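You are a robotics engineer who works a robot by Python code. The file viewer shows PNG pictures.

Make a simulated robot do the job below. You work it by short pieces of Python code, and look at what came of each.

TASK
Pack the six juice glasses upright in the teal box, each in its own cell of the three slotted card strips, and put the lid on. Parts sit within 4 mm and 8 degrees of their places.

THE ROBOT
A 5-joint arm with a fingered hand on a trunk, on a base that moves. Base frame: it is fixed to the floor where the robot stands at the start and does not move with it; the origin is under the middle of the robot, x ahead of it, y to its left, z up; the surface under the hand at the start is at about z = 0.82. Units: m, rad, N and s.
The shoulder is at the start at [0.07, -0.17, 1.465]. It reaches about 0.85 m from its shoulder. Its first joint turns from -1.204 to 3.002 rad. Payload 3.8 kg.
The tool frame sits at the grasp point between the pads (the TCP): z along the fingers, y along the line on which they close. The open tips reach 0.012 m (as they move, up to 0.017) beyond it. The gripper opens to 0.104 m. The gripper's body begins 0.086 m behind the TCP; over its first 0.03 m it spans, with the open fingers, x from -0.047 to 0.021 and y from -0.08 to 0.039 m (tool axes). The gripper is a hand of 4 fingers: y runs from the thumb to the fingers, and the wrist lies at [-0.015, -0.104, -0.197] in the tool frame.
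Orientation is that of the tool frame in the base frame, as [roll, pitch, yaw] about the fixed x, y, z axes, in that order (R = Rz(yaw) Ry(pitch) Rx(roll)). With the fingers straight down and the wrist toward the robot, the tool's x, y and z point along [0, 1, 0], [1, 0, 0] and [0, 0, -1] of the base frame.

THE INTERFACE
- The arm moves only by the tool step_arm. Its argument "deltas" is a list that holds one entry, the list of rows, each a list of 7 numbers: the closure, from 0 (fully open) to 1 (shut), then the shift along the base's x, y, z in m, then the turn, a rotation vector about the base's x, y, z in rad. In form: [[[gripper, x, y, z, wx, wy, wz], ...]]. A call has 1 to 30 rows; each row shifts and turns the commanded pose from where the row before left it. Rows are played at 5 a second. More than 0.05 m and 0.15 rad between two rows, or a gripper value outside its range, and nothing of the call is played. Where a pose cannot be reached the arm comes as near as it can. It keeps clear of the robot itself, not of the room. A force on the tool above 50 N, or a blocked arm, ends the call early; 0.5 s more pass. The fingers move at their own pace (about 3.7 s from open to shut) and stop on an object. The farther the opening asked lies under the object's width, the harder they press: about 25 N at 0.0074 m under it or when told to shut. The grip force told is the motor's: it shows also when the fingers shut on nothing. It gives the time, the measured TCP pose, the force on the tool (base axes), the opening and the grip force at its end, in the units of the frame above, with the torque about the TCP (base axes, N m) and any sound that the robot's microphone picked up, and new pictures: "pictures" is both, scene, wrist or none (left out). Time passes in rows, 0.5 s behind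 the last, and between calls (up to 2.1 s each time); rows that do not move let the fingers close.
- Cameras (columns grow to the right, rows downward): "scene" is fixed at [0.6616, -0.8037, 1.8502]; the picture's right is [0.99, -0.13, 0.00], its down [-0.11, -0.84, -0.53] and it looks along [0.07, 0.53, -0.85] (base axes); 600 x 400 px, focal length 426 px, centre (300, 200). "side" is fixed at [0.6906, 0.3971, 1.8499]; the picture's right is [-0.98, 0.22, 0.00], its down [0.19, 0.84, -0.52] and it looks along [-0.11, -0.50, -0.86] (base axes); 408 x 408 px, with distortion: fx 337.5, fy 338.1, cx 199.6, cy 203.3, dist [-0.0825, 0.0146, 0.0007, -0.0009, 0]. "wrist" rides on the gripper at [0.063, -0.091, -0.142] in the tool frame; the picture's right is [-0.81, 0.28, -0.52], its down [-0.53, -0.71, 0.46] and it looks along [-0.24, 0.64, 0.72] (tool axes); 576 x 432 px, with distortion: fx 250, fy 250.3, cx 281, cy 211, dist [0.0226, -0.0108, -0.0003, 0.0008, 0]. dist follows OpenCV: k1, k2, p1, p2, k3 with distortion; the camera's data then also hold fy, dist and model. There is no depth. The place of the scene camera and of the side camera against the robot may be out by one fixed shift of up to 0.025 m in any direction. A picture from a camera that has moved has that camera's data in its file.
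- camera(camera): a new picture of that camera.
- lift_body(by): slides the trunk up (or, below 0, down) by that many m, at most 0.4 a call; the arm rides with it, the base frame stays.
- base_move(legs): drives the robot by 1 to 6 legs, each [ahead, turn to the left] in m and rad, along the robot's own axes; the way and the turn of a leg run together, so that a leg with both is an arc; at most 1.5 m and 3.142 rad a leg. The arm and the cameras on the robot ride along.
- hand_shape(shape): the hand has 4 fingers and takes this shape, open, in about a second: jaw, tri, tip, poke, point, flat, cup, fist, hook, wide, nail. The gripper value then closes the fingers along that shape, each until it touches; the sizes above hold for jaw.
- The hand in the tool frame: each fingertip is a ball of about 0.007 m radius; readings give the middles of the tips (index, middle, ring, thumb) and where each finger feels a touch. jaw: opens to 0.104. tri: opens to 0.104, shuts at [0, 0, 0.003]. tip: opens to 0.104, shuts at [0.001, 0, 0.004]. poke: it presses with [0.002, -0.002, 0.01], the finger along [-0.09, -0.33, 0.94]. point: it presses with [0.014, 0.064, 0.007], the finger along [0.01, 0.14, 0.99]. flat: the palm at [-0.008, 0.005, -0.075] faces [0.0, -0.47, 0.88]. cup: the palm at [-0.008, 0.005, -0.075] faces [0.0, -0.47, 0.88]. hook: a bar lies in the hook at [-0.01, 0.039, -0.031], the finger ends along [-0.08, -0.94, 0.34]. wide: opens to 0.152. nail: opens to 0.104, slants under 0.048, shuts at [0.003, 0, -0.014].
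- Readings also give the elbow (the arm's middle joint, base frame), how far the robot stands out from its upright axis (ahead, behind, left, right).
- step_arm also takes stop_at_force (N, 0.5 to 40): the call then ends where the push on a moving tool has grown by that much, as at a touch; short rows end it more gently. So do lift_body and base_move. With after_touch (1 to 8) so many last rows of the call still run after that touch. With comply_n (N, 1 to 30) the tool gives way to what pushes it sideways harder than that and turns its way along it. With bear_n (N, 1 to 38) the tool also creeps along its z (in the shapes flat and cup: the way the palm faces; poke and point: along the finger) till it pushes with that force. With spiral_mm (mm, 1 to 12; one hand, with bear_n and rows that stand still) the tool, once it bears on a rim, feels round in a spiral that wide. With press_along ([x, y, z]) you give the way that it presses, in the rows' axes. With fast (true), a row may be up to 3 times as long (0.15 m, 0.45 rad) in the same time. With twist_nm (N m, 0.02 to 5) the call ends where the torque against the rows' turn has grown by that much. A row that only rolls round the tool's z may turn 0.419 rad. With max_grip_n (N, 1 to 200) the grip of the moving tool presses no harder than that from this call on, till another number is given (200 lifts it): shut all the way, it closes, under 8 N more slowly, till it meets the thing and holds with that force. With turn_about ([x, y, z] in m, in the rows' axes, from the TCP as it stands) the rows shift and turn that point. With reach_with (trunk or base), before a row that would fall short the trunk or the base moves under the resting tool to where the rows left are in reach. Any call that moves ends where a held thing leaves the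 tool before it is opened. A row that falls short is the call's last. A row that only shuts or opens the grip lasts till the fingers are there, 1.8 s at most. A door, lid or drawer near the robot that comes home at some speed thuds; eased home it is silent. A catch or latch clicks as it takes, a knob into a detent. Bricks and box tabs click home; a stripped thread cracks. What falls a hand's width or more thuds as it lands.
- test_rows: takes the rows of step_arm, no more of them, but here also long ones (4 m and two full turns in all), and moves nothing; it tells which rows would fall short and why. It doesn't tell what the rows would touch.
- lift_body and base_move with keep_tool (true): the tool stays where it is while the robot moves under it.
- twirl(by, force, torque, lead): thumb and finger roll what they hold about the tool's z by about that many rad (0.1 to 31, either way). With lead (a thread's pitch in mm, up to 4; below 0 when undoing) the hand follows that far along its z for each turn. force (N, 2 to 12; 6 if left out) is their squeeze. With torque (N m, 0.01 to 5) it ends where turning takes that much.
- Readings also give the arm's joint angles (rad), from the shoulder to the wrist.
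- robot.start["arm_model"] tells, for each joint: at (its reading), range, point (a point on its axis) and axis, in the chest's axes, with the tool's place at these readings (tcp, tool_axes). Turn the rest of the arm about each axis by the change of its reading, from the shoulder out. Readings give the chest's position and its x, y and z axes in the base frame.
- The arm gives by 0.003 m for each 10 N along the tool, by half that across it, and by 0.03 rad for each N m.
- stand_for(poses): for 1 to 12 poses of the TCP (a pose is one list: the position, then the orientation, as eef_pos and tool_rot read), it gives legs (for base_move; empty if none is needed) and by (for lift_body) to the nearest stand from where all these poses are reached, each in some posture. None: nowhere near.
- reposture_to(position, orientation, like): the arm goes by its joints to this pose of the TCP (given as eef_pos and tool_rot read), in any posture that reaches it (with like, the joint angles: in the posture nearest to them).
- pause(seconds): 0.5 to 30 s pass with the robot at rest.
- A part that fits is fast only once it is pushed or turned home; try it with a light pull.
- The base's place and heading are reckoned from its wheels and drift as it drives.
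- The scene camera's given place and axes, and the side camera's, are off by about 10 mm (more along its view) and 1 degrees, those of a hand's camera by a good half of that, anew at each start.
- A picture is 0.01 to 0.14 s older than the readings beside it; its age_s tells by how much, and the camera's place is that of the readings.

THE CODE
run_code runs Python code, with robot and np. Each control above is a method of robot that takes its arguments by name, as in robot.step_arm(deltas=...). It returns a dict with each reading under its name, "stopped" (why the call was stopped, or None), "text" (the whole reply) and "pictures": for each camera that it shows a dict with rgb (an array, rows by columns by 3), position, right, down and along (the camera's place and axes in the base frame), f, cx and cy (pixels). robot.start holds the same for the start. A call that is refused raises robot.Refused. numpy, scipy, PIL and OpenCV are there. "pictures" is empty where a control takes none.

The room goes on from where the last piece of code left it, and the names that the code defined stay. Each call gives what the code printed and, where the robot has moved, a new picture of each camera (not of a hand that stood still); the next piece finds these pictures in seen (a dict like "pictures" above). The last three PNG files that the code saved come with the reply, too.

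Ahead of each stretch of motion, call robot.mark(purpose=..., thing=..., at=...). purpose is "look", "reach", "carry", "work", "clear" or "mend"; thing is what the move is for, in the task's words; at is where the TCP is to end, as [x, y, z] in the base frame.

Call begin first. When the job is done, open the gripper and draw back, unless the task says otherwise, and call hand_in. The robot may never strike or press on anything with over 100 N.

Request:
begin()

```text
The code runs in /workdir/runs/start0.
clock: 0.0
eef_pos: [0.5159, -0.3038, 1.1481]
tool_rot: [-3.14, 0.0, 1.57]
force: [0.3, 0.6, -0.7]
wrist_torque: [0.0, -0.02, -0.03]
opening: 0.1036
finger_force: 0.0
shape: jaw
fingertips: [[0.0058, 0.0587, 0.0026], [-0.0107, 0.0592, 0.0034], [-0.0275, 0.0592, 0.0003], [0.0002, -0.0589, 0.0024]]
joint angles: [-0.925, 2.499, 0.0, 1.995, 0.0, -0.422, 2.499]
elbow: [0.3061, -0.3735, 1.6054]
trunk travel left (down, up): [-0.917, 0.023]
robot x, y, heading: [-0.0029, 0.0028, -0.001]
stands out: [0.591, 0.272, 0.309, 0.446]
chest position: [0.0009, -0.0001, 1.4645]
chest axes: [[1.0, 0.0, -0.0001], [0.0, 1.0, 0.0002], [0.0001, -0.0002, 1.0]]
at 0 s; pictures: scene, wrist, side
```

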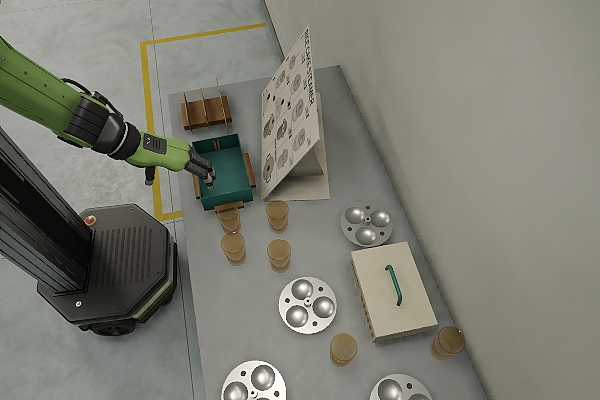

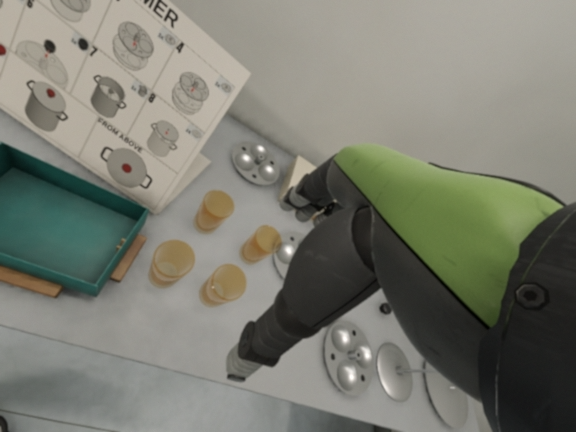

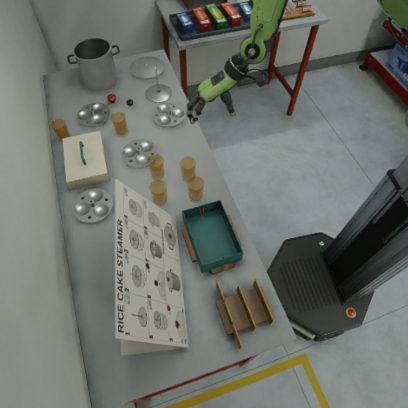

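```python
from PIL import Image
import cv2, json
S=robot.start
print(S.keys())
print(S['arm_model'])
for k,p in S['pictures'].items():
    print(k,{a:b for a,b in p.items() if a!='rgb'})
def crop(p,x0,y0,x1,y1,s,name):
    im=p['rgb'] if isinstance(p,dict) else p
    c=np.array(im)[y0:y1,x0:x1].astype(np.uint8)
    c=cv2.resize(c,None,fx=s,fy=s,interpolation=cv2.INTER_CUBIC)
    Image.fromarray(c).save(name)
P=S['pictures']
crop(P['scene'],160,70,310,280,6,'a.png')
crop(P['side'],160,180,300,360,7,'b.png')
crop(P['wrist'],0,100,300,340,4,'c.png')
```

```text
dict_keys(['stopped', 'text', 'clock', 'eef_pos', 'tool_rot', 'force', 'wrist_torque', 'opening', 'finger_force', 'shape', 'fingertips', 'joint angles', 'elbow', 'trunk travel left (down, up)', 'robot x, y, heading', 'stands out', 'chest position', 'chest axes', 'pictures', 'arm_model'])
{'at': [-0.92502, 2.49931, 0.0, 1.99421, 0.0, -0.42324, 2.49949], 'range': [[-1.15192, 2.96706], [-0.40143, 2.56563], [0.0, 0.0], [0.03491, 2.51327], [0.0, 0.0], [-2.00713, 2.00713], [-3.00197, 3.00197]], 'point': [[0.0699, -0.1001, 0.0001], [0.0699, -0.1693, 0.0001], [0.135, -0.2303, 0.0492], [0.3049, -0.3726, 0.1401], [0.3554, -0.3665, 0.0594], [0.4106, -0.3191, -0.1191], [0.4437, -0.3191, -0.163]], 'axis': [[0.0, -1.0, 0.0002], [-0.6019, 0.0002, 0.7986], [0.0, 0.0, 0.0], [0.4783, 0.8009, 0.3603], [0.0, 0.0, 0.0], [0.4783, 0.8009, 0.3603], [0.6018, -0.0001, -0.7986]], 'slides': [False, False, False, False, False, False, False], 'tcp': [0.515, -0.3041, -0.3163], 'tool_axes': [[0.0, 1.0, -0.0001], [1.0, 0.0, 0.0], [0.0, -0.0001, -1.0]]}
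scene {'position': array([ 0.6616, -0.8037,  1.8502]), 'right': array([ 0.9921, -0.1251,  0.    ]), 'down': array([-0.106 , -0.8406, -0.5312]), 'along': array([ 0.0664,  0.527 , -0.8473]), 'f': 425.8, 'cx': 300.0, 'cy': 200.0, 'age_s': 0.089}
wrist {'position': array([ 0.4249, -0.2429,  1.2885]), 'right': array([ 0.2766, -0.8104,  0.5163]), 'down': array([-0.7135, -0.5332, -0.4546]), 'along': array([ 0.6438, -0.2427, -0.7257]), 'f': 250.0, 'cx': 281.0, 'cy': 211.0, 'fy': 250.3, 'dist': array([ 0.0226, -0.0108, -0.0003,  0.0008,  0.    ]), 'model': 'radial', 'age_s': 0.023}
side {'position': array([0.6906, 0.3971, 1.8499]), 'right': array([-0.9758,  0.2187,  0.    ]), 'down': array([ 0.1873,  0.8359, -0.516 ]), 'along': array([-0.1128, -0.5035, -0.8566]), 'f': 337.5, 'cx': 199.6, 'cy': 203.3, 'fy': 338.1, 'dist': array([-0.0825,  0.0146,  0.0007, -0.0009,  0.    ]), 'model': 'radial', 'age_s': 0.072}
at 0 s; pictures: a.png, b.png, c.png
```

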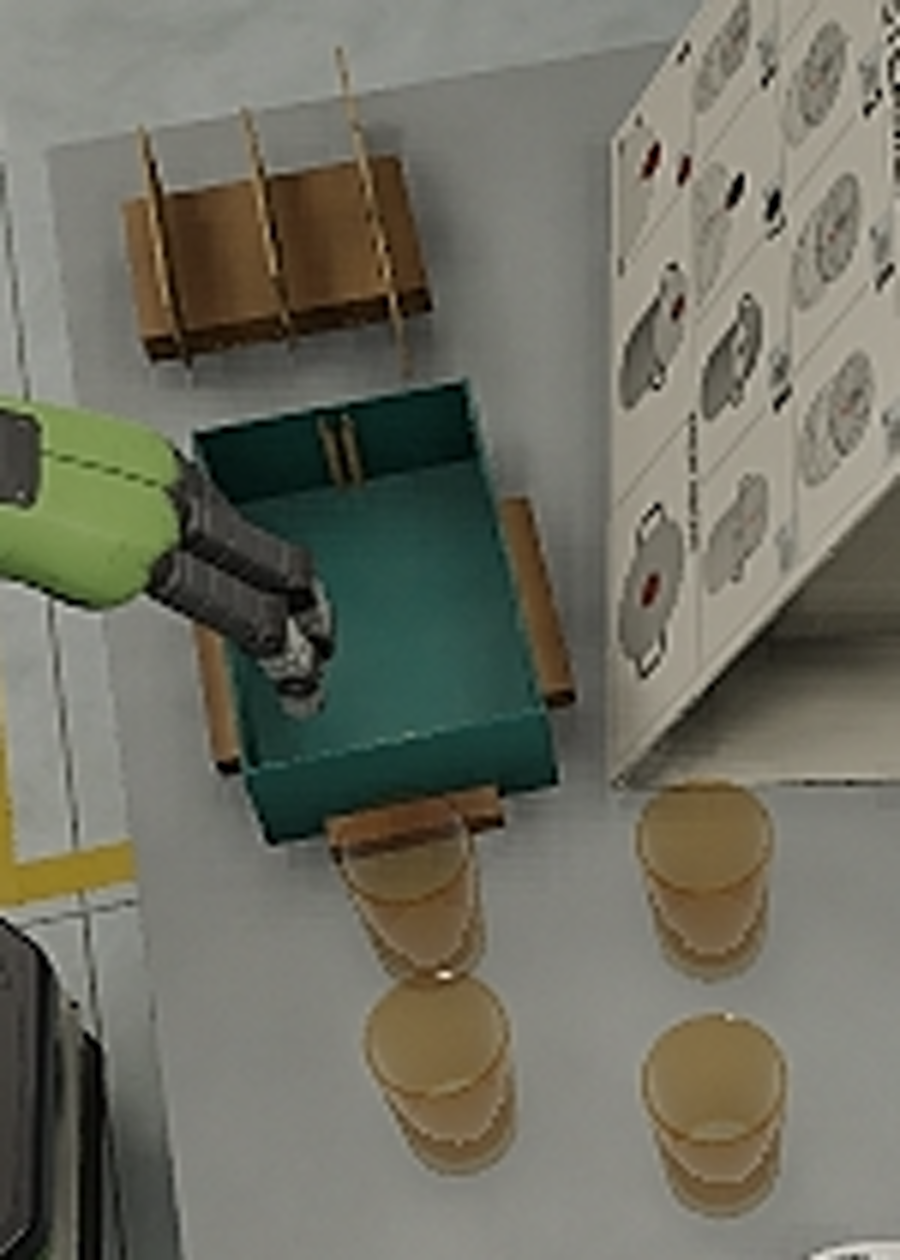

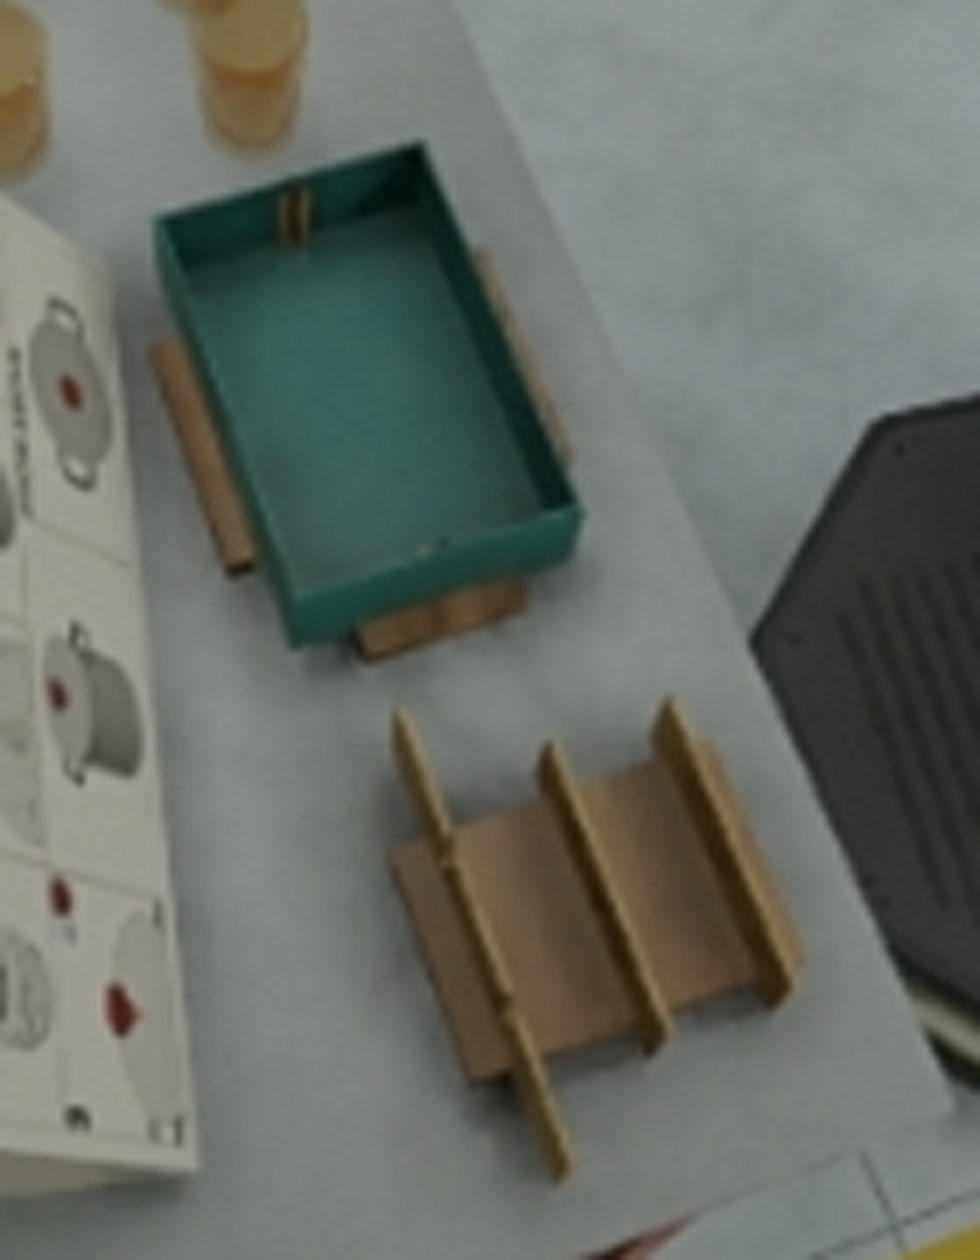

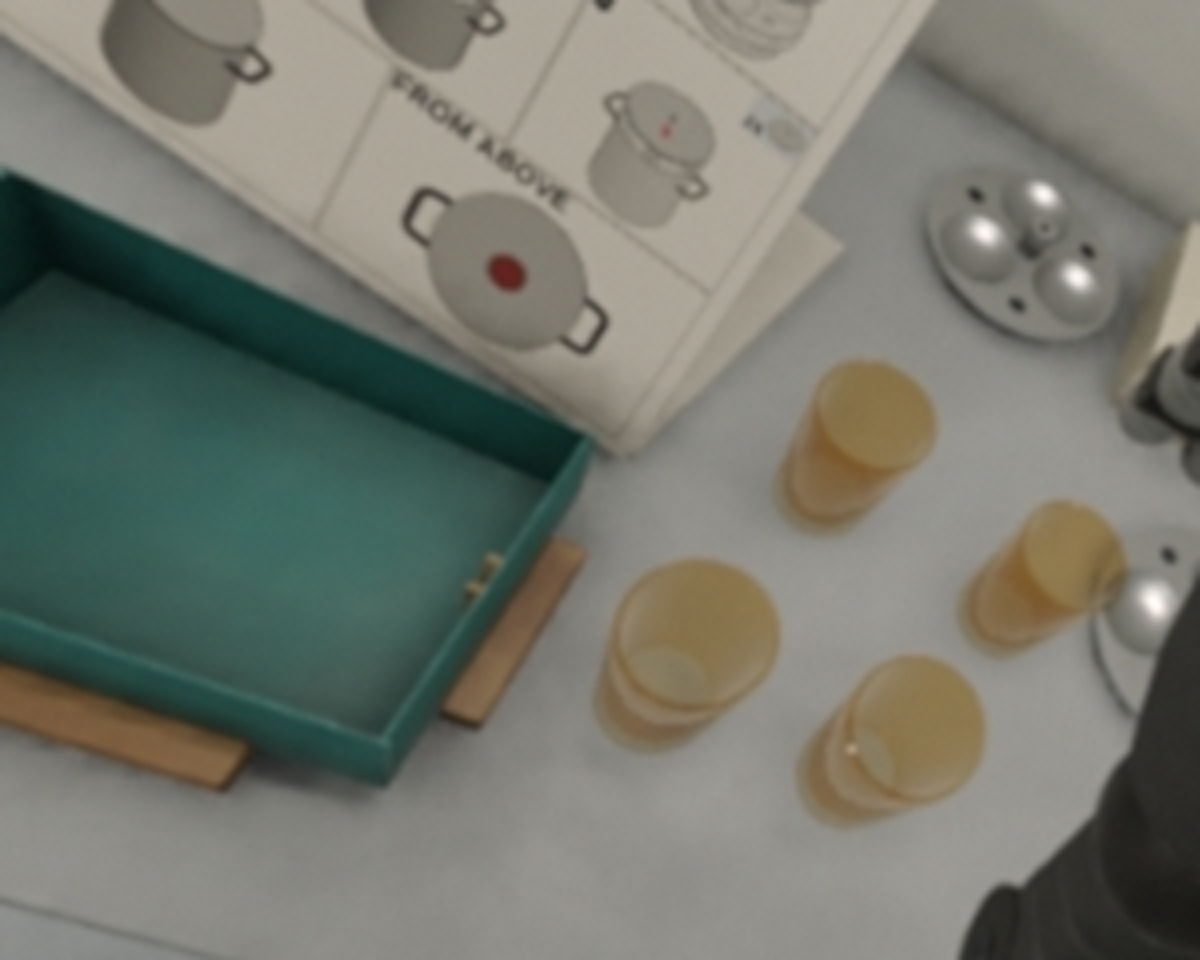

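```python
def avg(cam,n=8):
    ims=[];
    for i in range(n):
        r=robot.camera(camera=cam)
        p=r['pictures'][cam]; ims.append(np.array(p['rgb']).astype(float))
    p=dict(p); p['rgb']=np.mean(ims,0); p['sd']=np.std(ims,0).mean()
    return p
P0={c:avg(c) for c in ['scene','side','wrist']}
for c in P0: print(c,P0[c]['sd'],P0[c]['position'])
r=robot.camera(camera='scene'); print(r['text'])
def crop(p,x0,y0,x1,y1,s,name,gain=1.0,grid=True,pts=None,lines=None):
    im=p['rgb'] if isinstance(p,dict) else p
    c=np.array(im,dtype=np.float32)[y0:y1,x0:x1]*gain
    c=cv2.resize(c,None,fx=s,fy=s,interpolation=cv2.INTER_CUBIC)
    c=np.ascontiguousarray(np.clip(c,0,255).astype(np.uint8))
    f=lambda u,v:(int(round((u-x0+0.5)*s-0.5)),int(round((v-y0+0.5)*s-0.5)))
    if grid:
        st=10 if s>=5 else (20 if s>=3 else 50)
        for u in range((x0//st+1)*st,x1,st):
            X=f(u,0)[0]; cv2.line(c,(X,0),(X,8),(255,255,0),1); cv2.putText(c,str(u),(X-12,20),0,0.4,(255,255,0),1)
        for v in range((y0//st+1)*st,y1,st):
            Y=f(0,v)[1]; cv2.line(c,(0,Y),(8,Y),(255,255,0),1); cv2.putText(c,str(v),(10,Y+4),0,0.4,(255,255,0),1)
    if lines is not None:
        for L in lines:
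            for a,b in zip(L[:-1],L[1:]): cv2.line(c,f(*a),f(*b),(255,0,255),1,cv2.LINE_AA)
    if pts is not None:
        for q in pts: cv2.drawMarker(c,f(*q),(255,0,0),cv2.MARKER_CROSS,9,1)
    Image.fromarray(c).save(name)
crop(P0['scene'],170,70,270,230,8,'a.png',1.3)
crop(P0['side'],170,190,290,360,8,'b.png',1.4)
crop(P0['scene'],310,190,490,390,6,'c.png',1.2)
```

```text
scene 0.6992111407270569 [ 0.6616 -0.8037  1.8502]
side 0.690627518043414 [0.6906 0.3971 1.8499]
wrist 5.75314040967 [ 0.4249 -0.2429  1.2885]
taken
at 0 s; pictures: a.png, b.png, c.png
```

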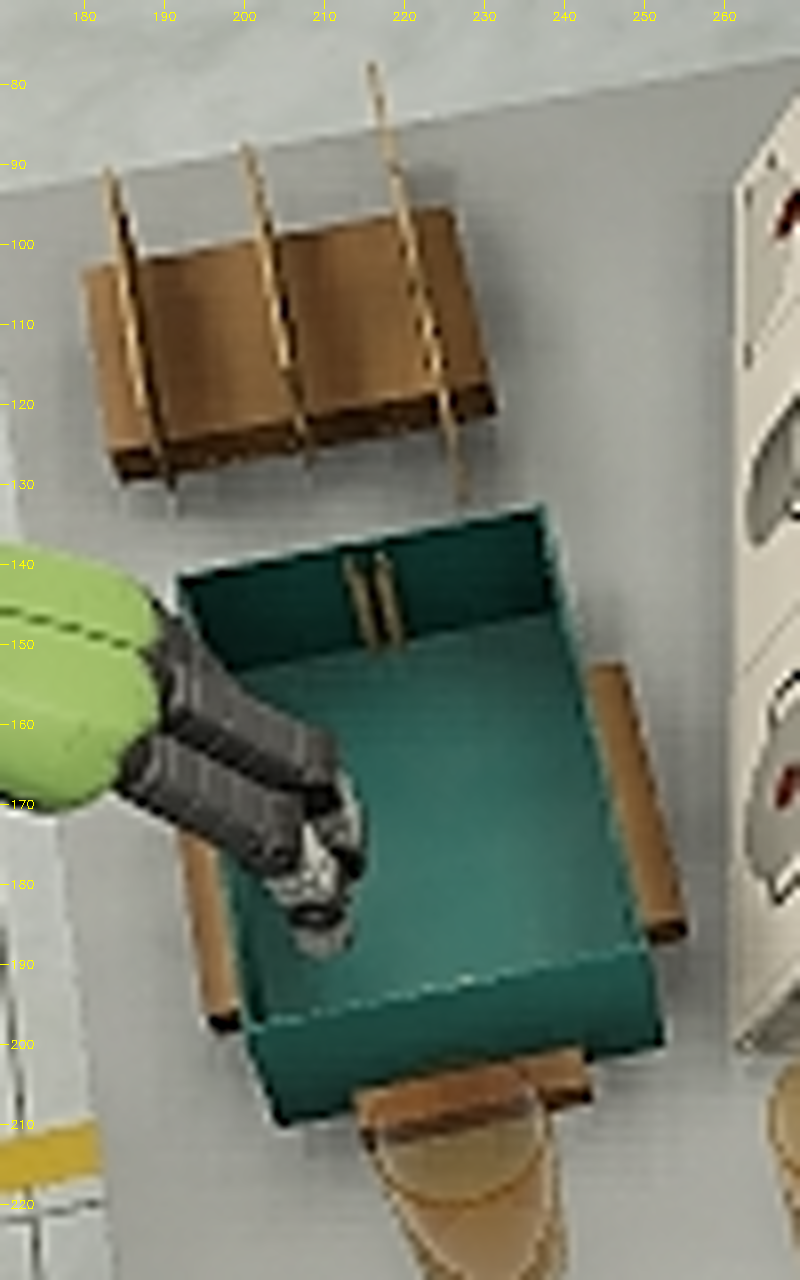

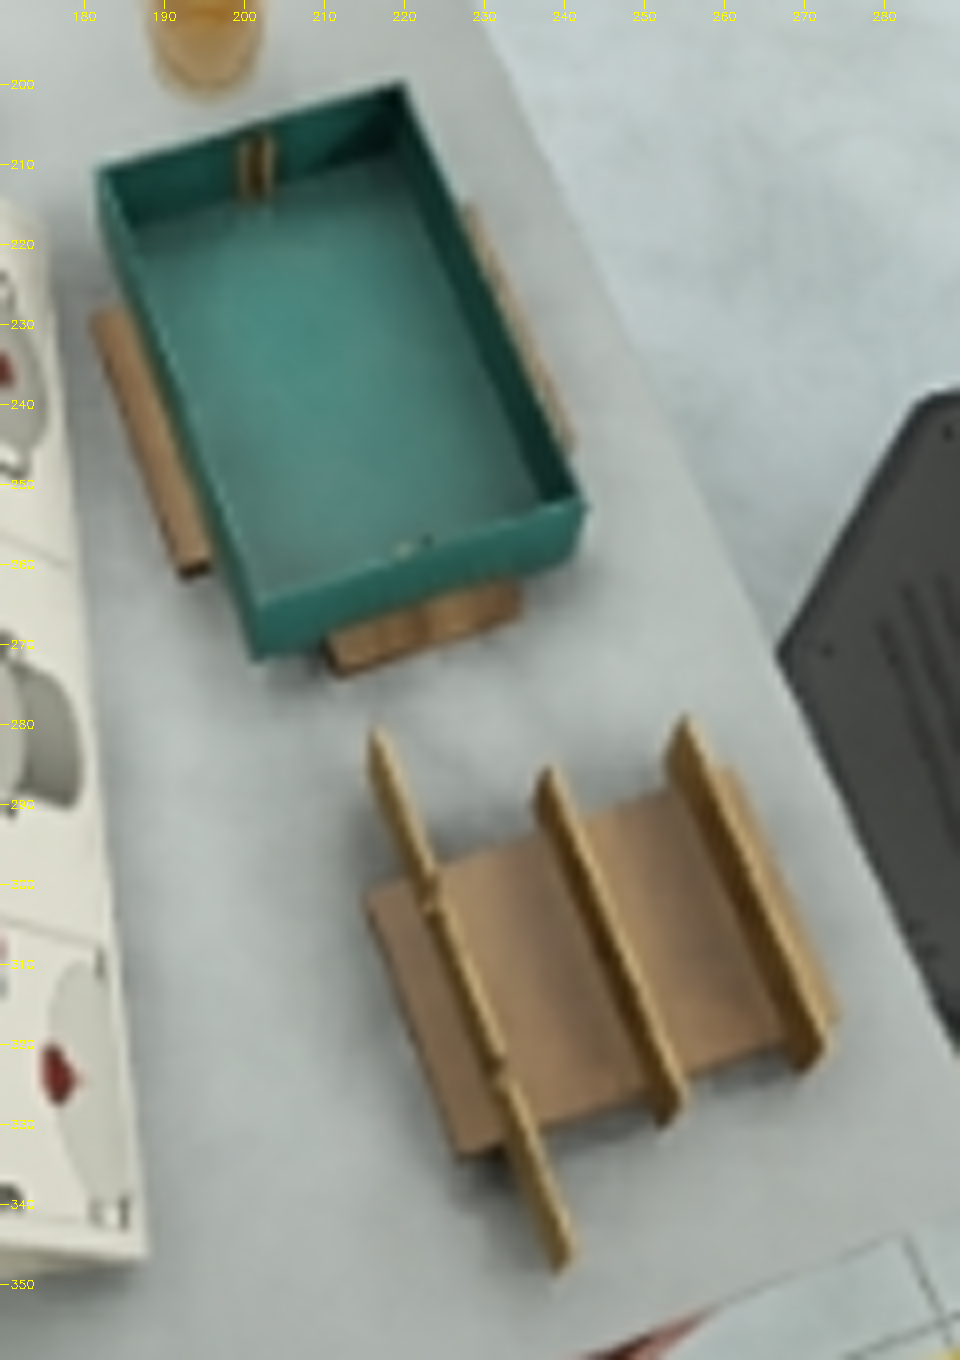

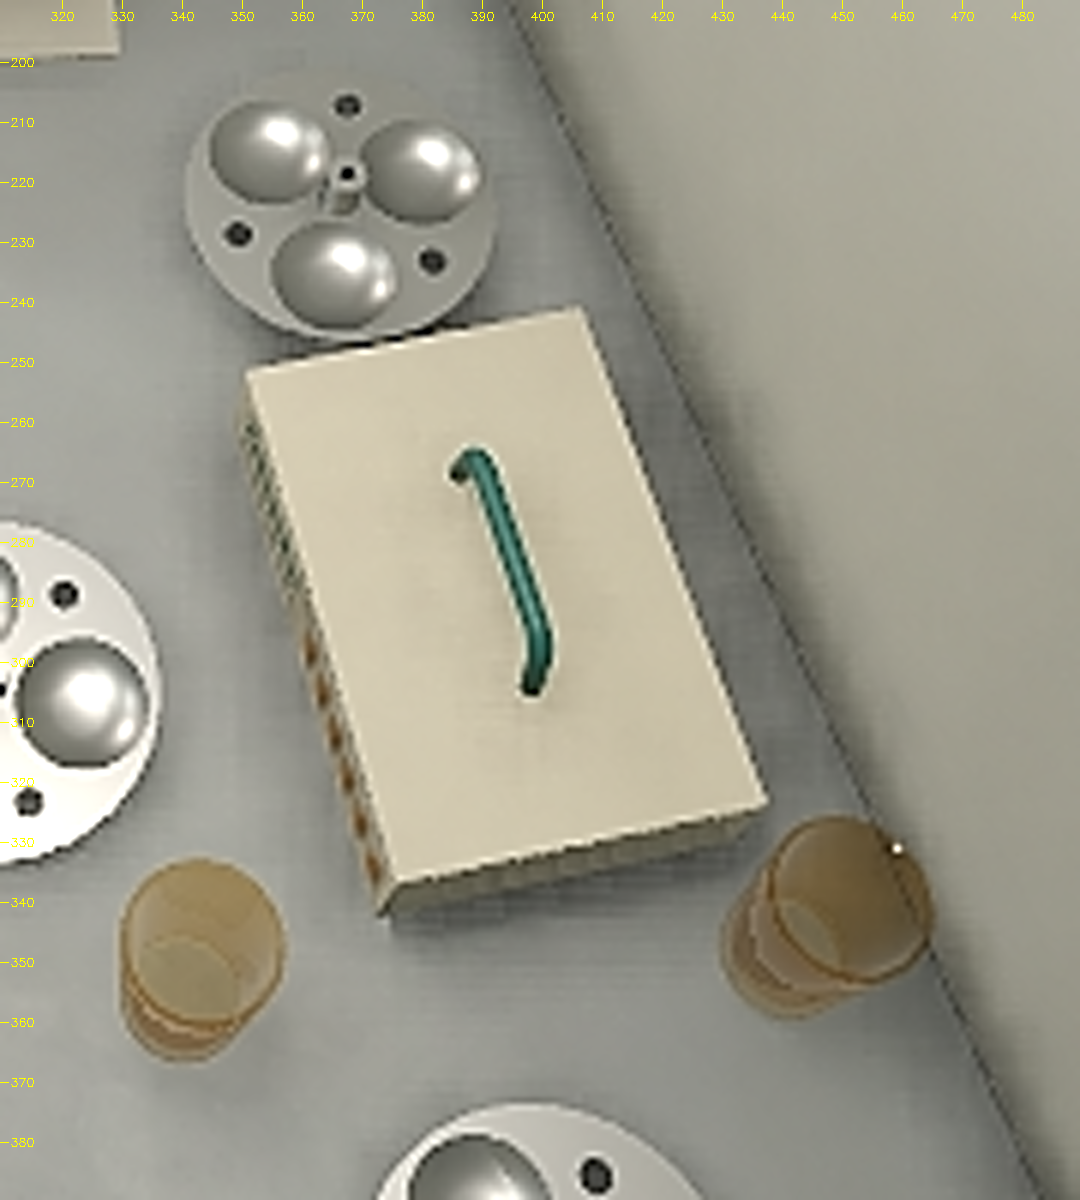

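```python
crop(P0['side'],40,95,215,235,7,'a.png',1.4)
crop(P0['wrist'],0,125,200,315,6,'b.png',1.4)
crop(P0['wrist'],140,125,340,315,6,'c.png',1.4)
```

```text
at 0 s; pictures: a.png, b.png, c.png
```

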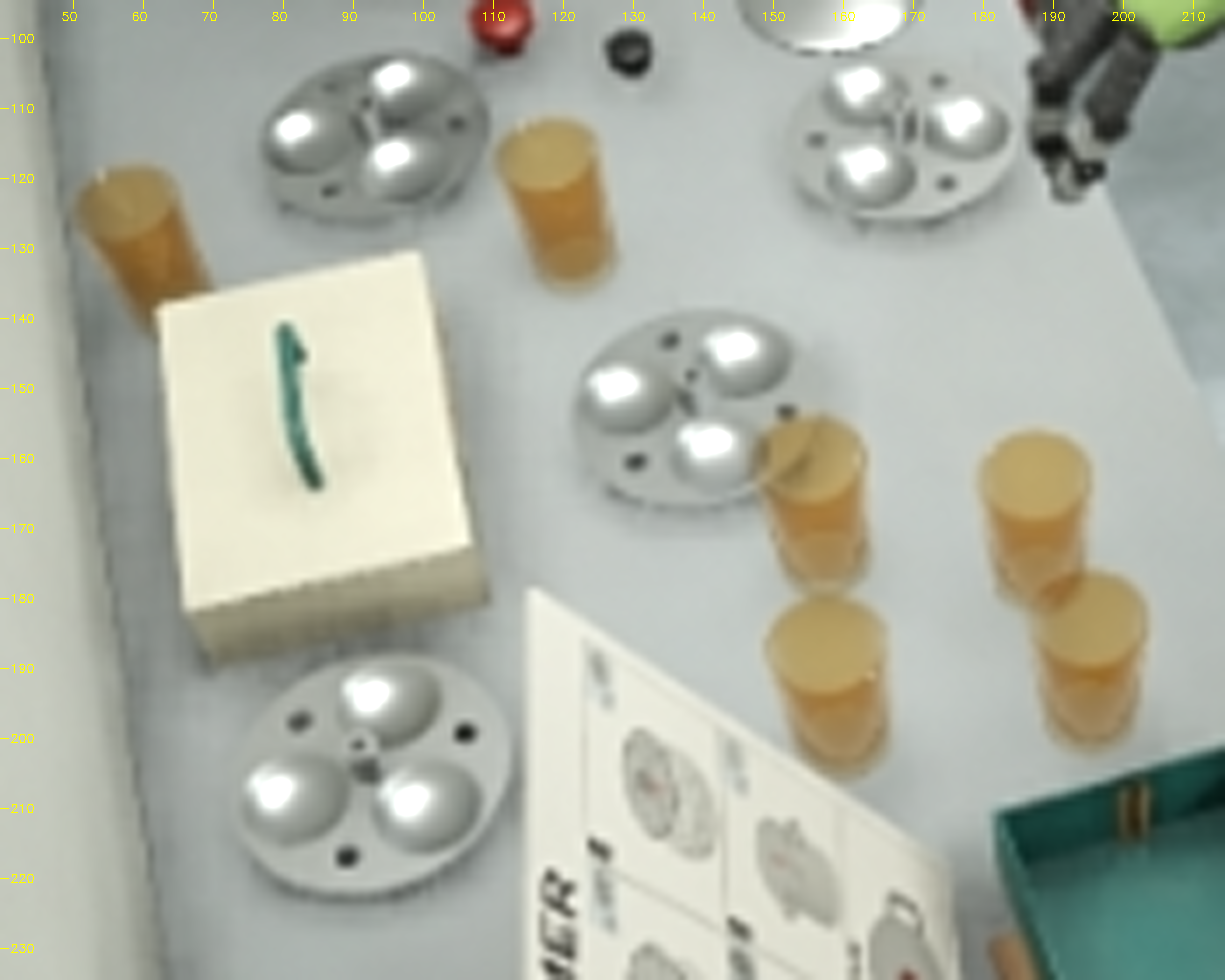

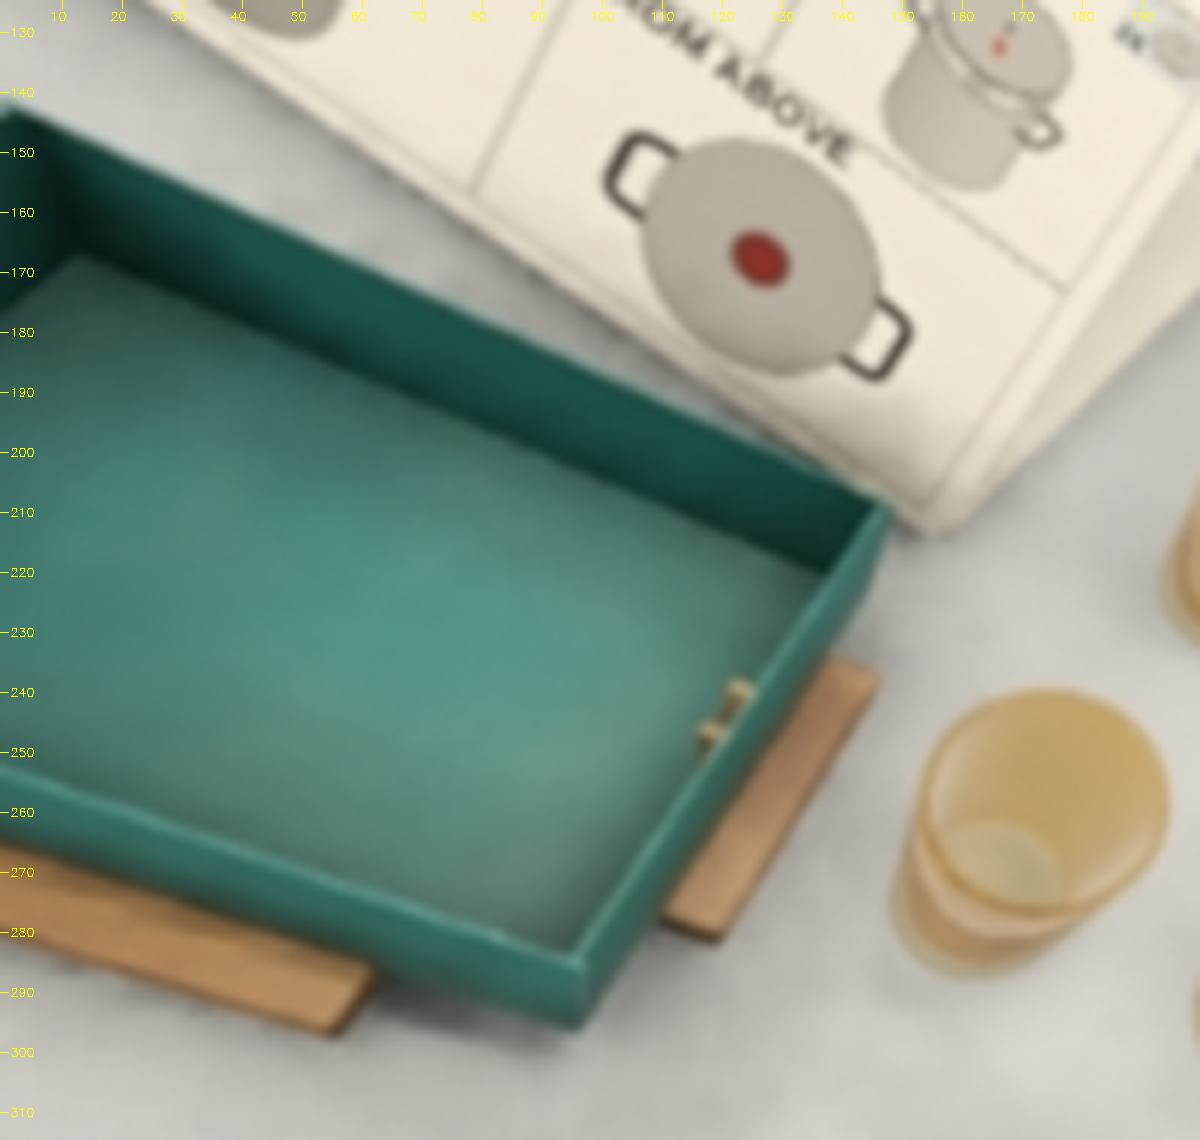

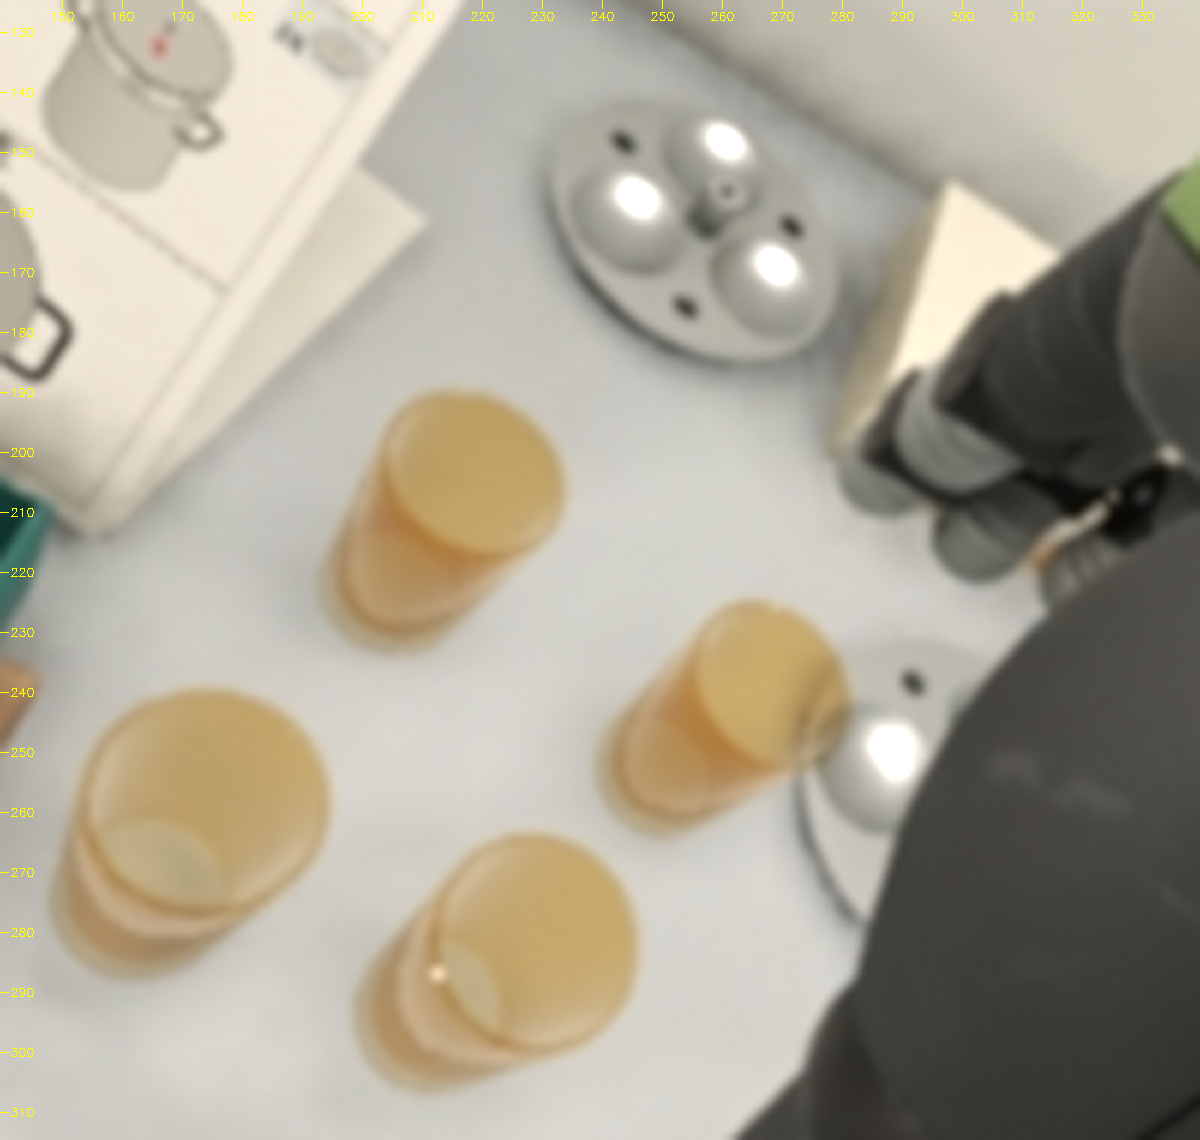

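```python
crop(P0['scene'],205,185,345,345,8,'a.png',1.2)
crop(P0['side'],170,50,280,140,10,'b.png',1.6)
crop(P0['scene'],0,0,600,400,2,'c.png',1.2)
```

```text
at 0 s; pictures: a.png, b.png, c.png
```

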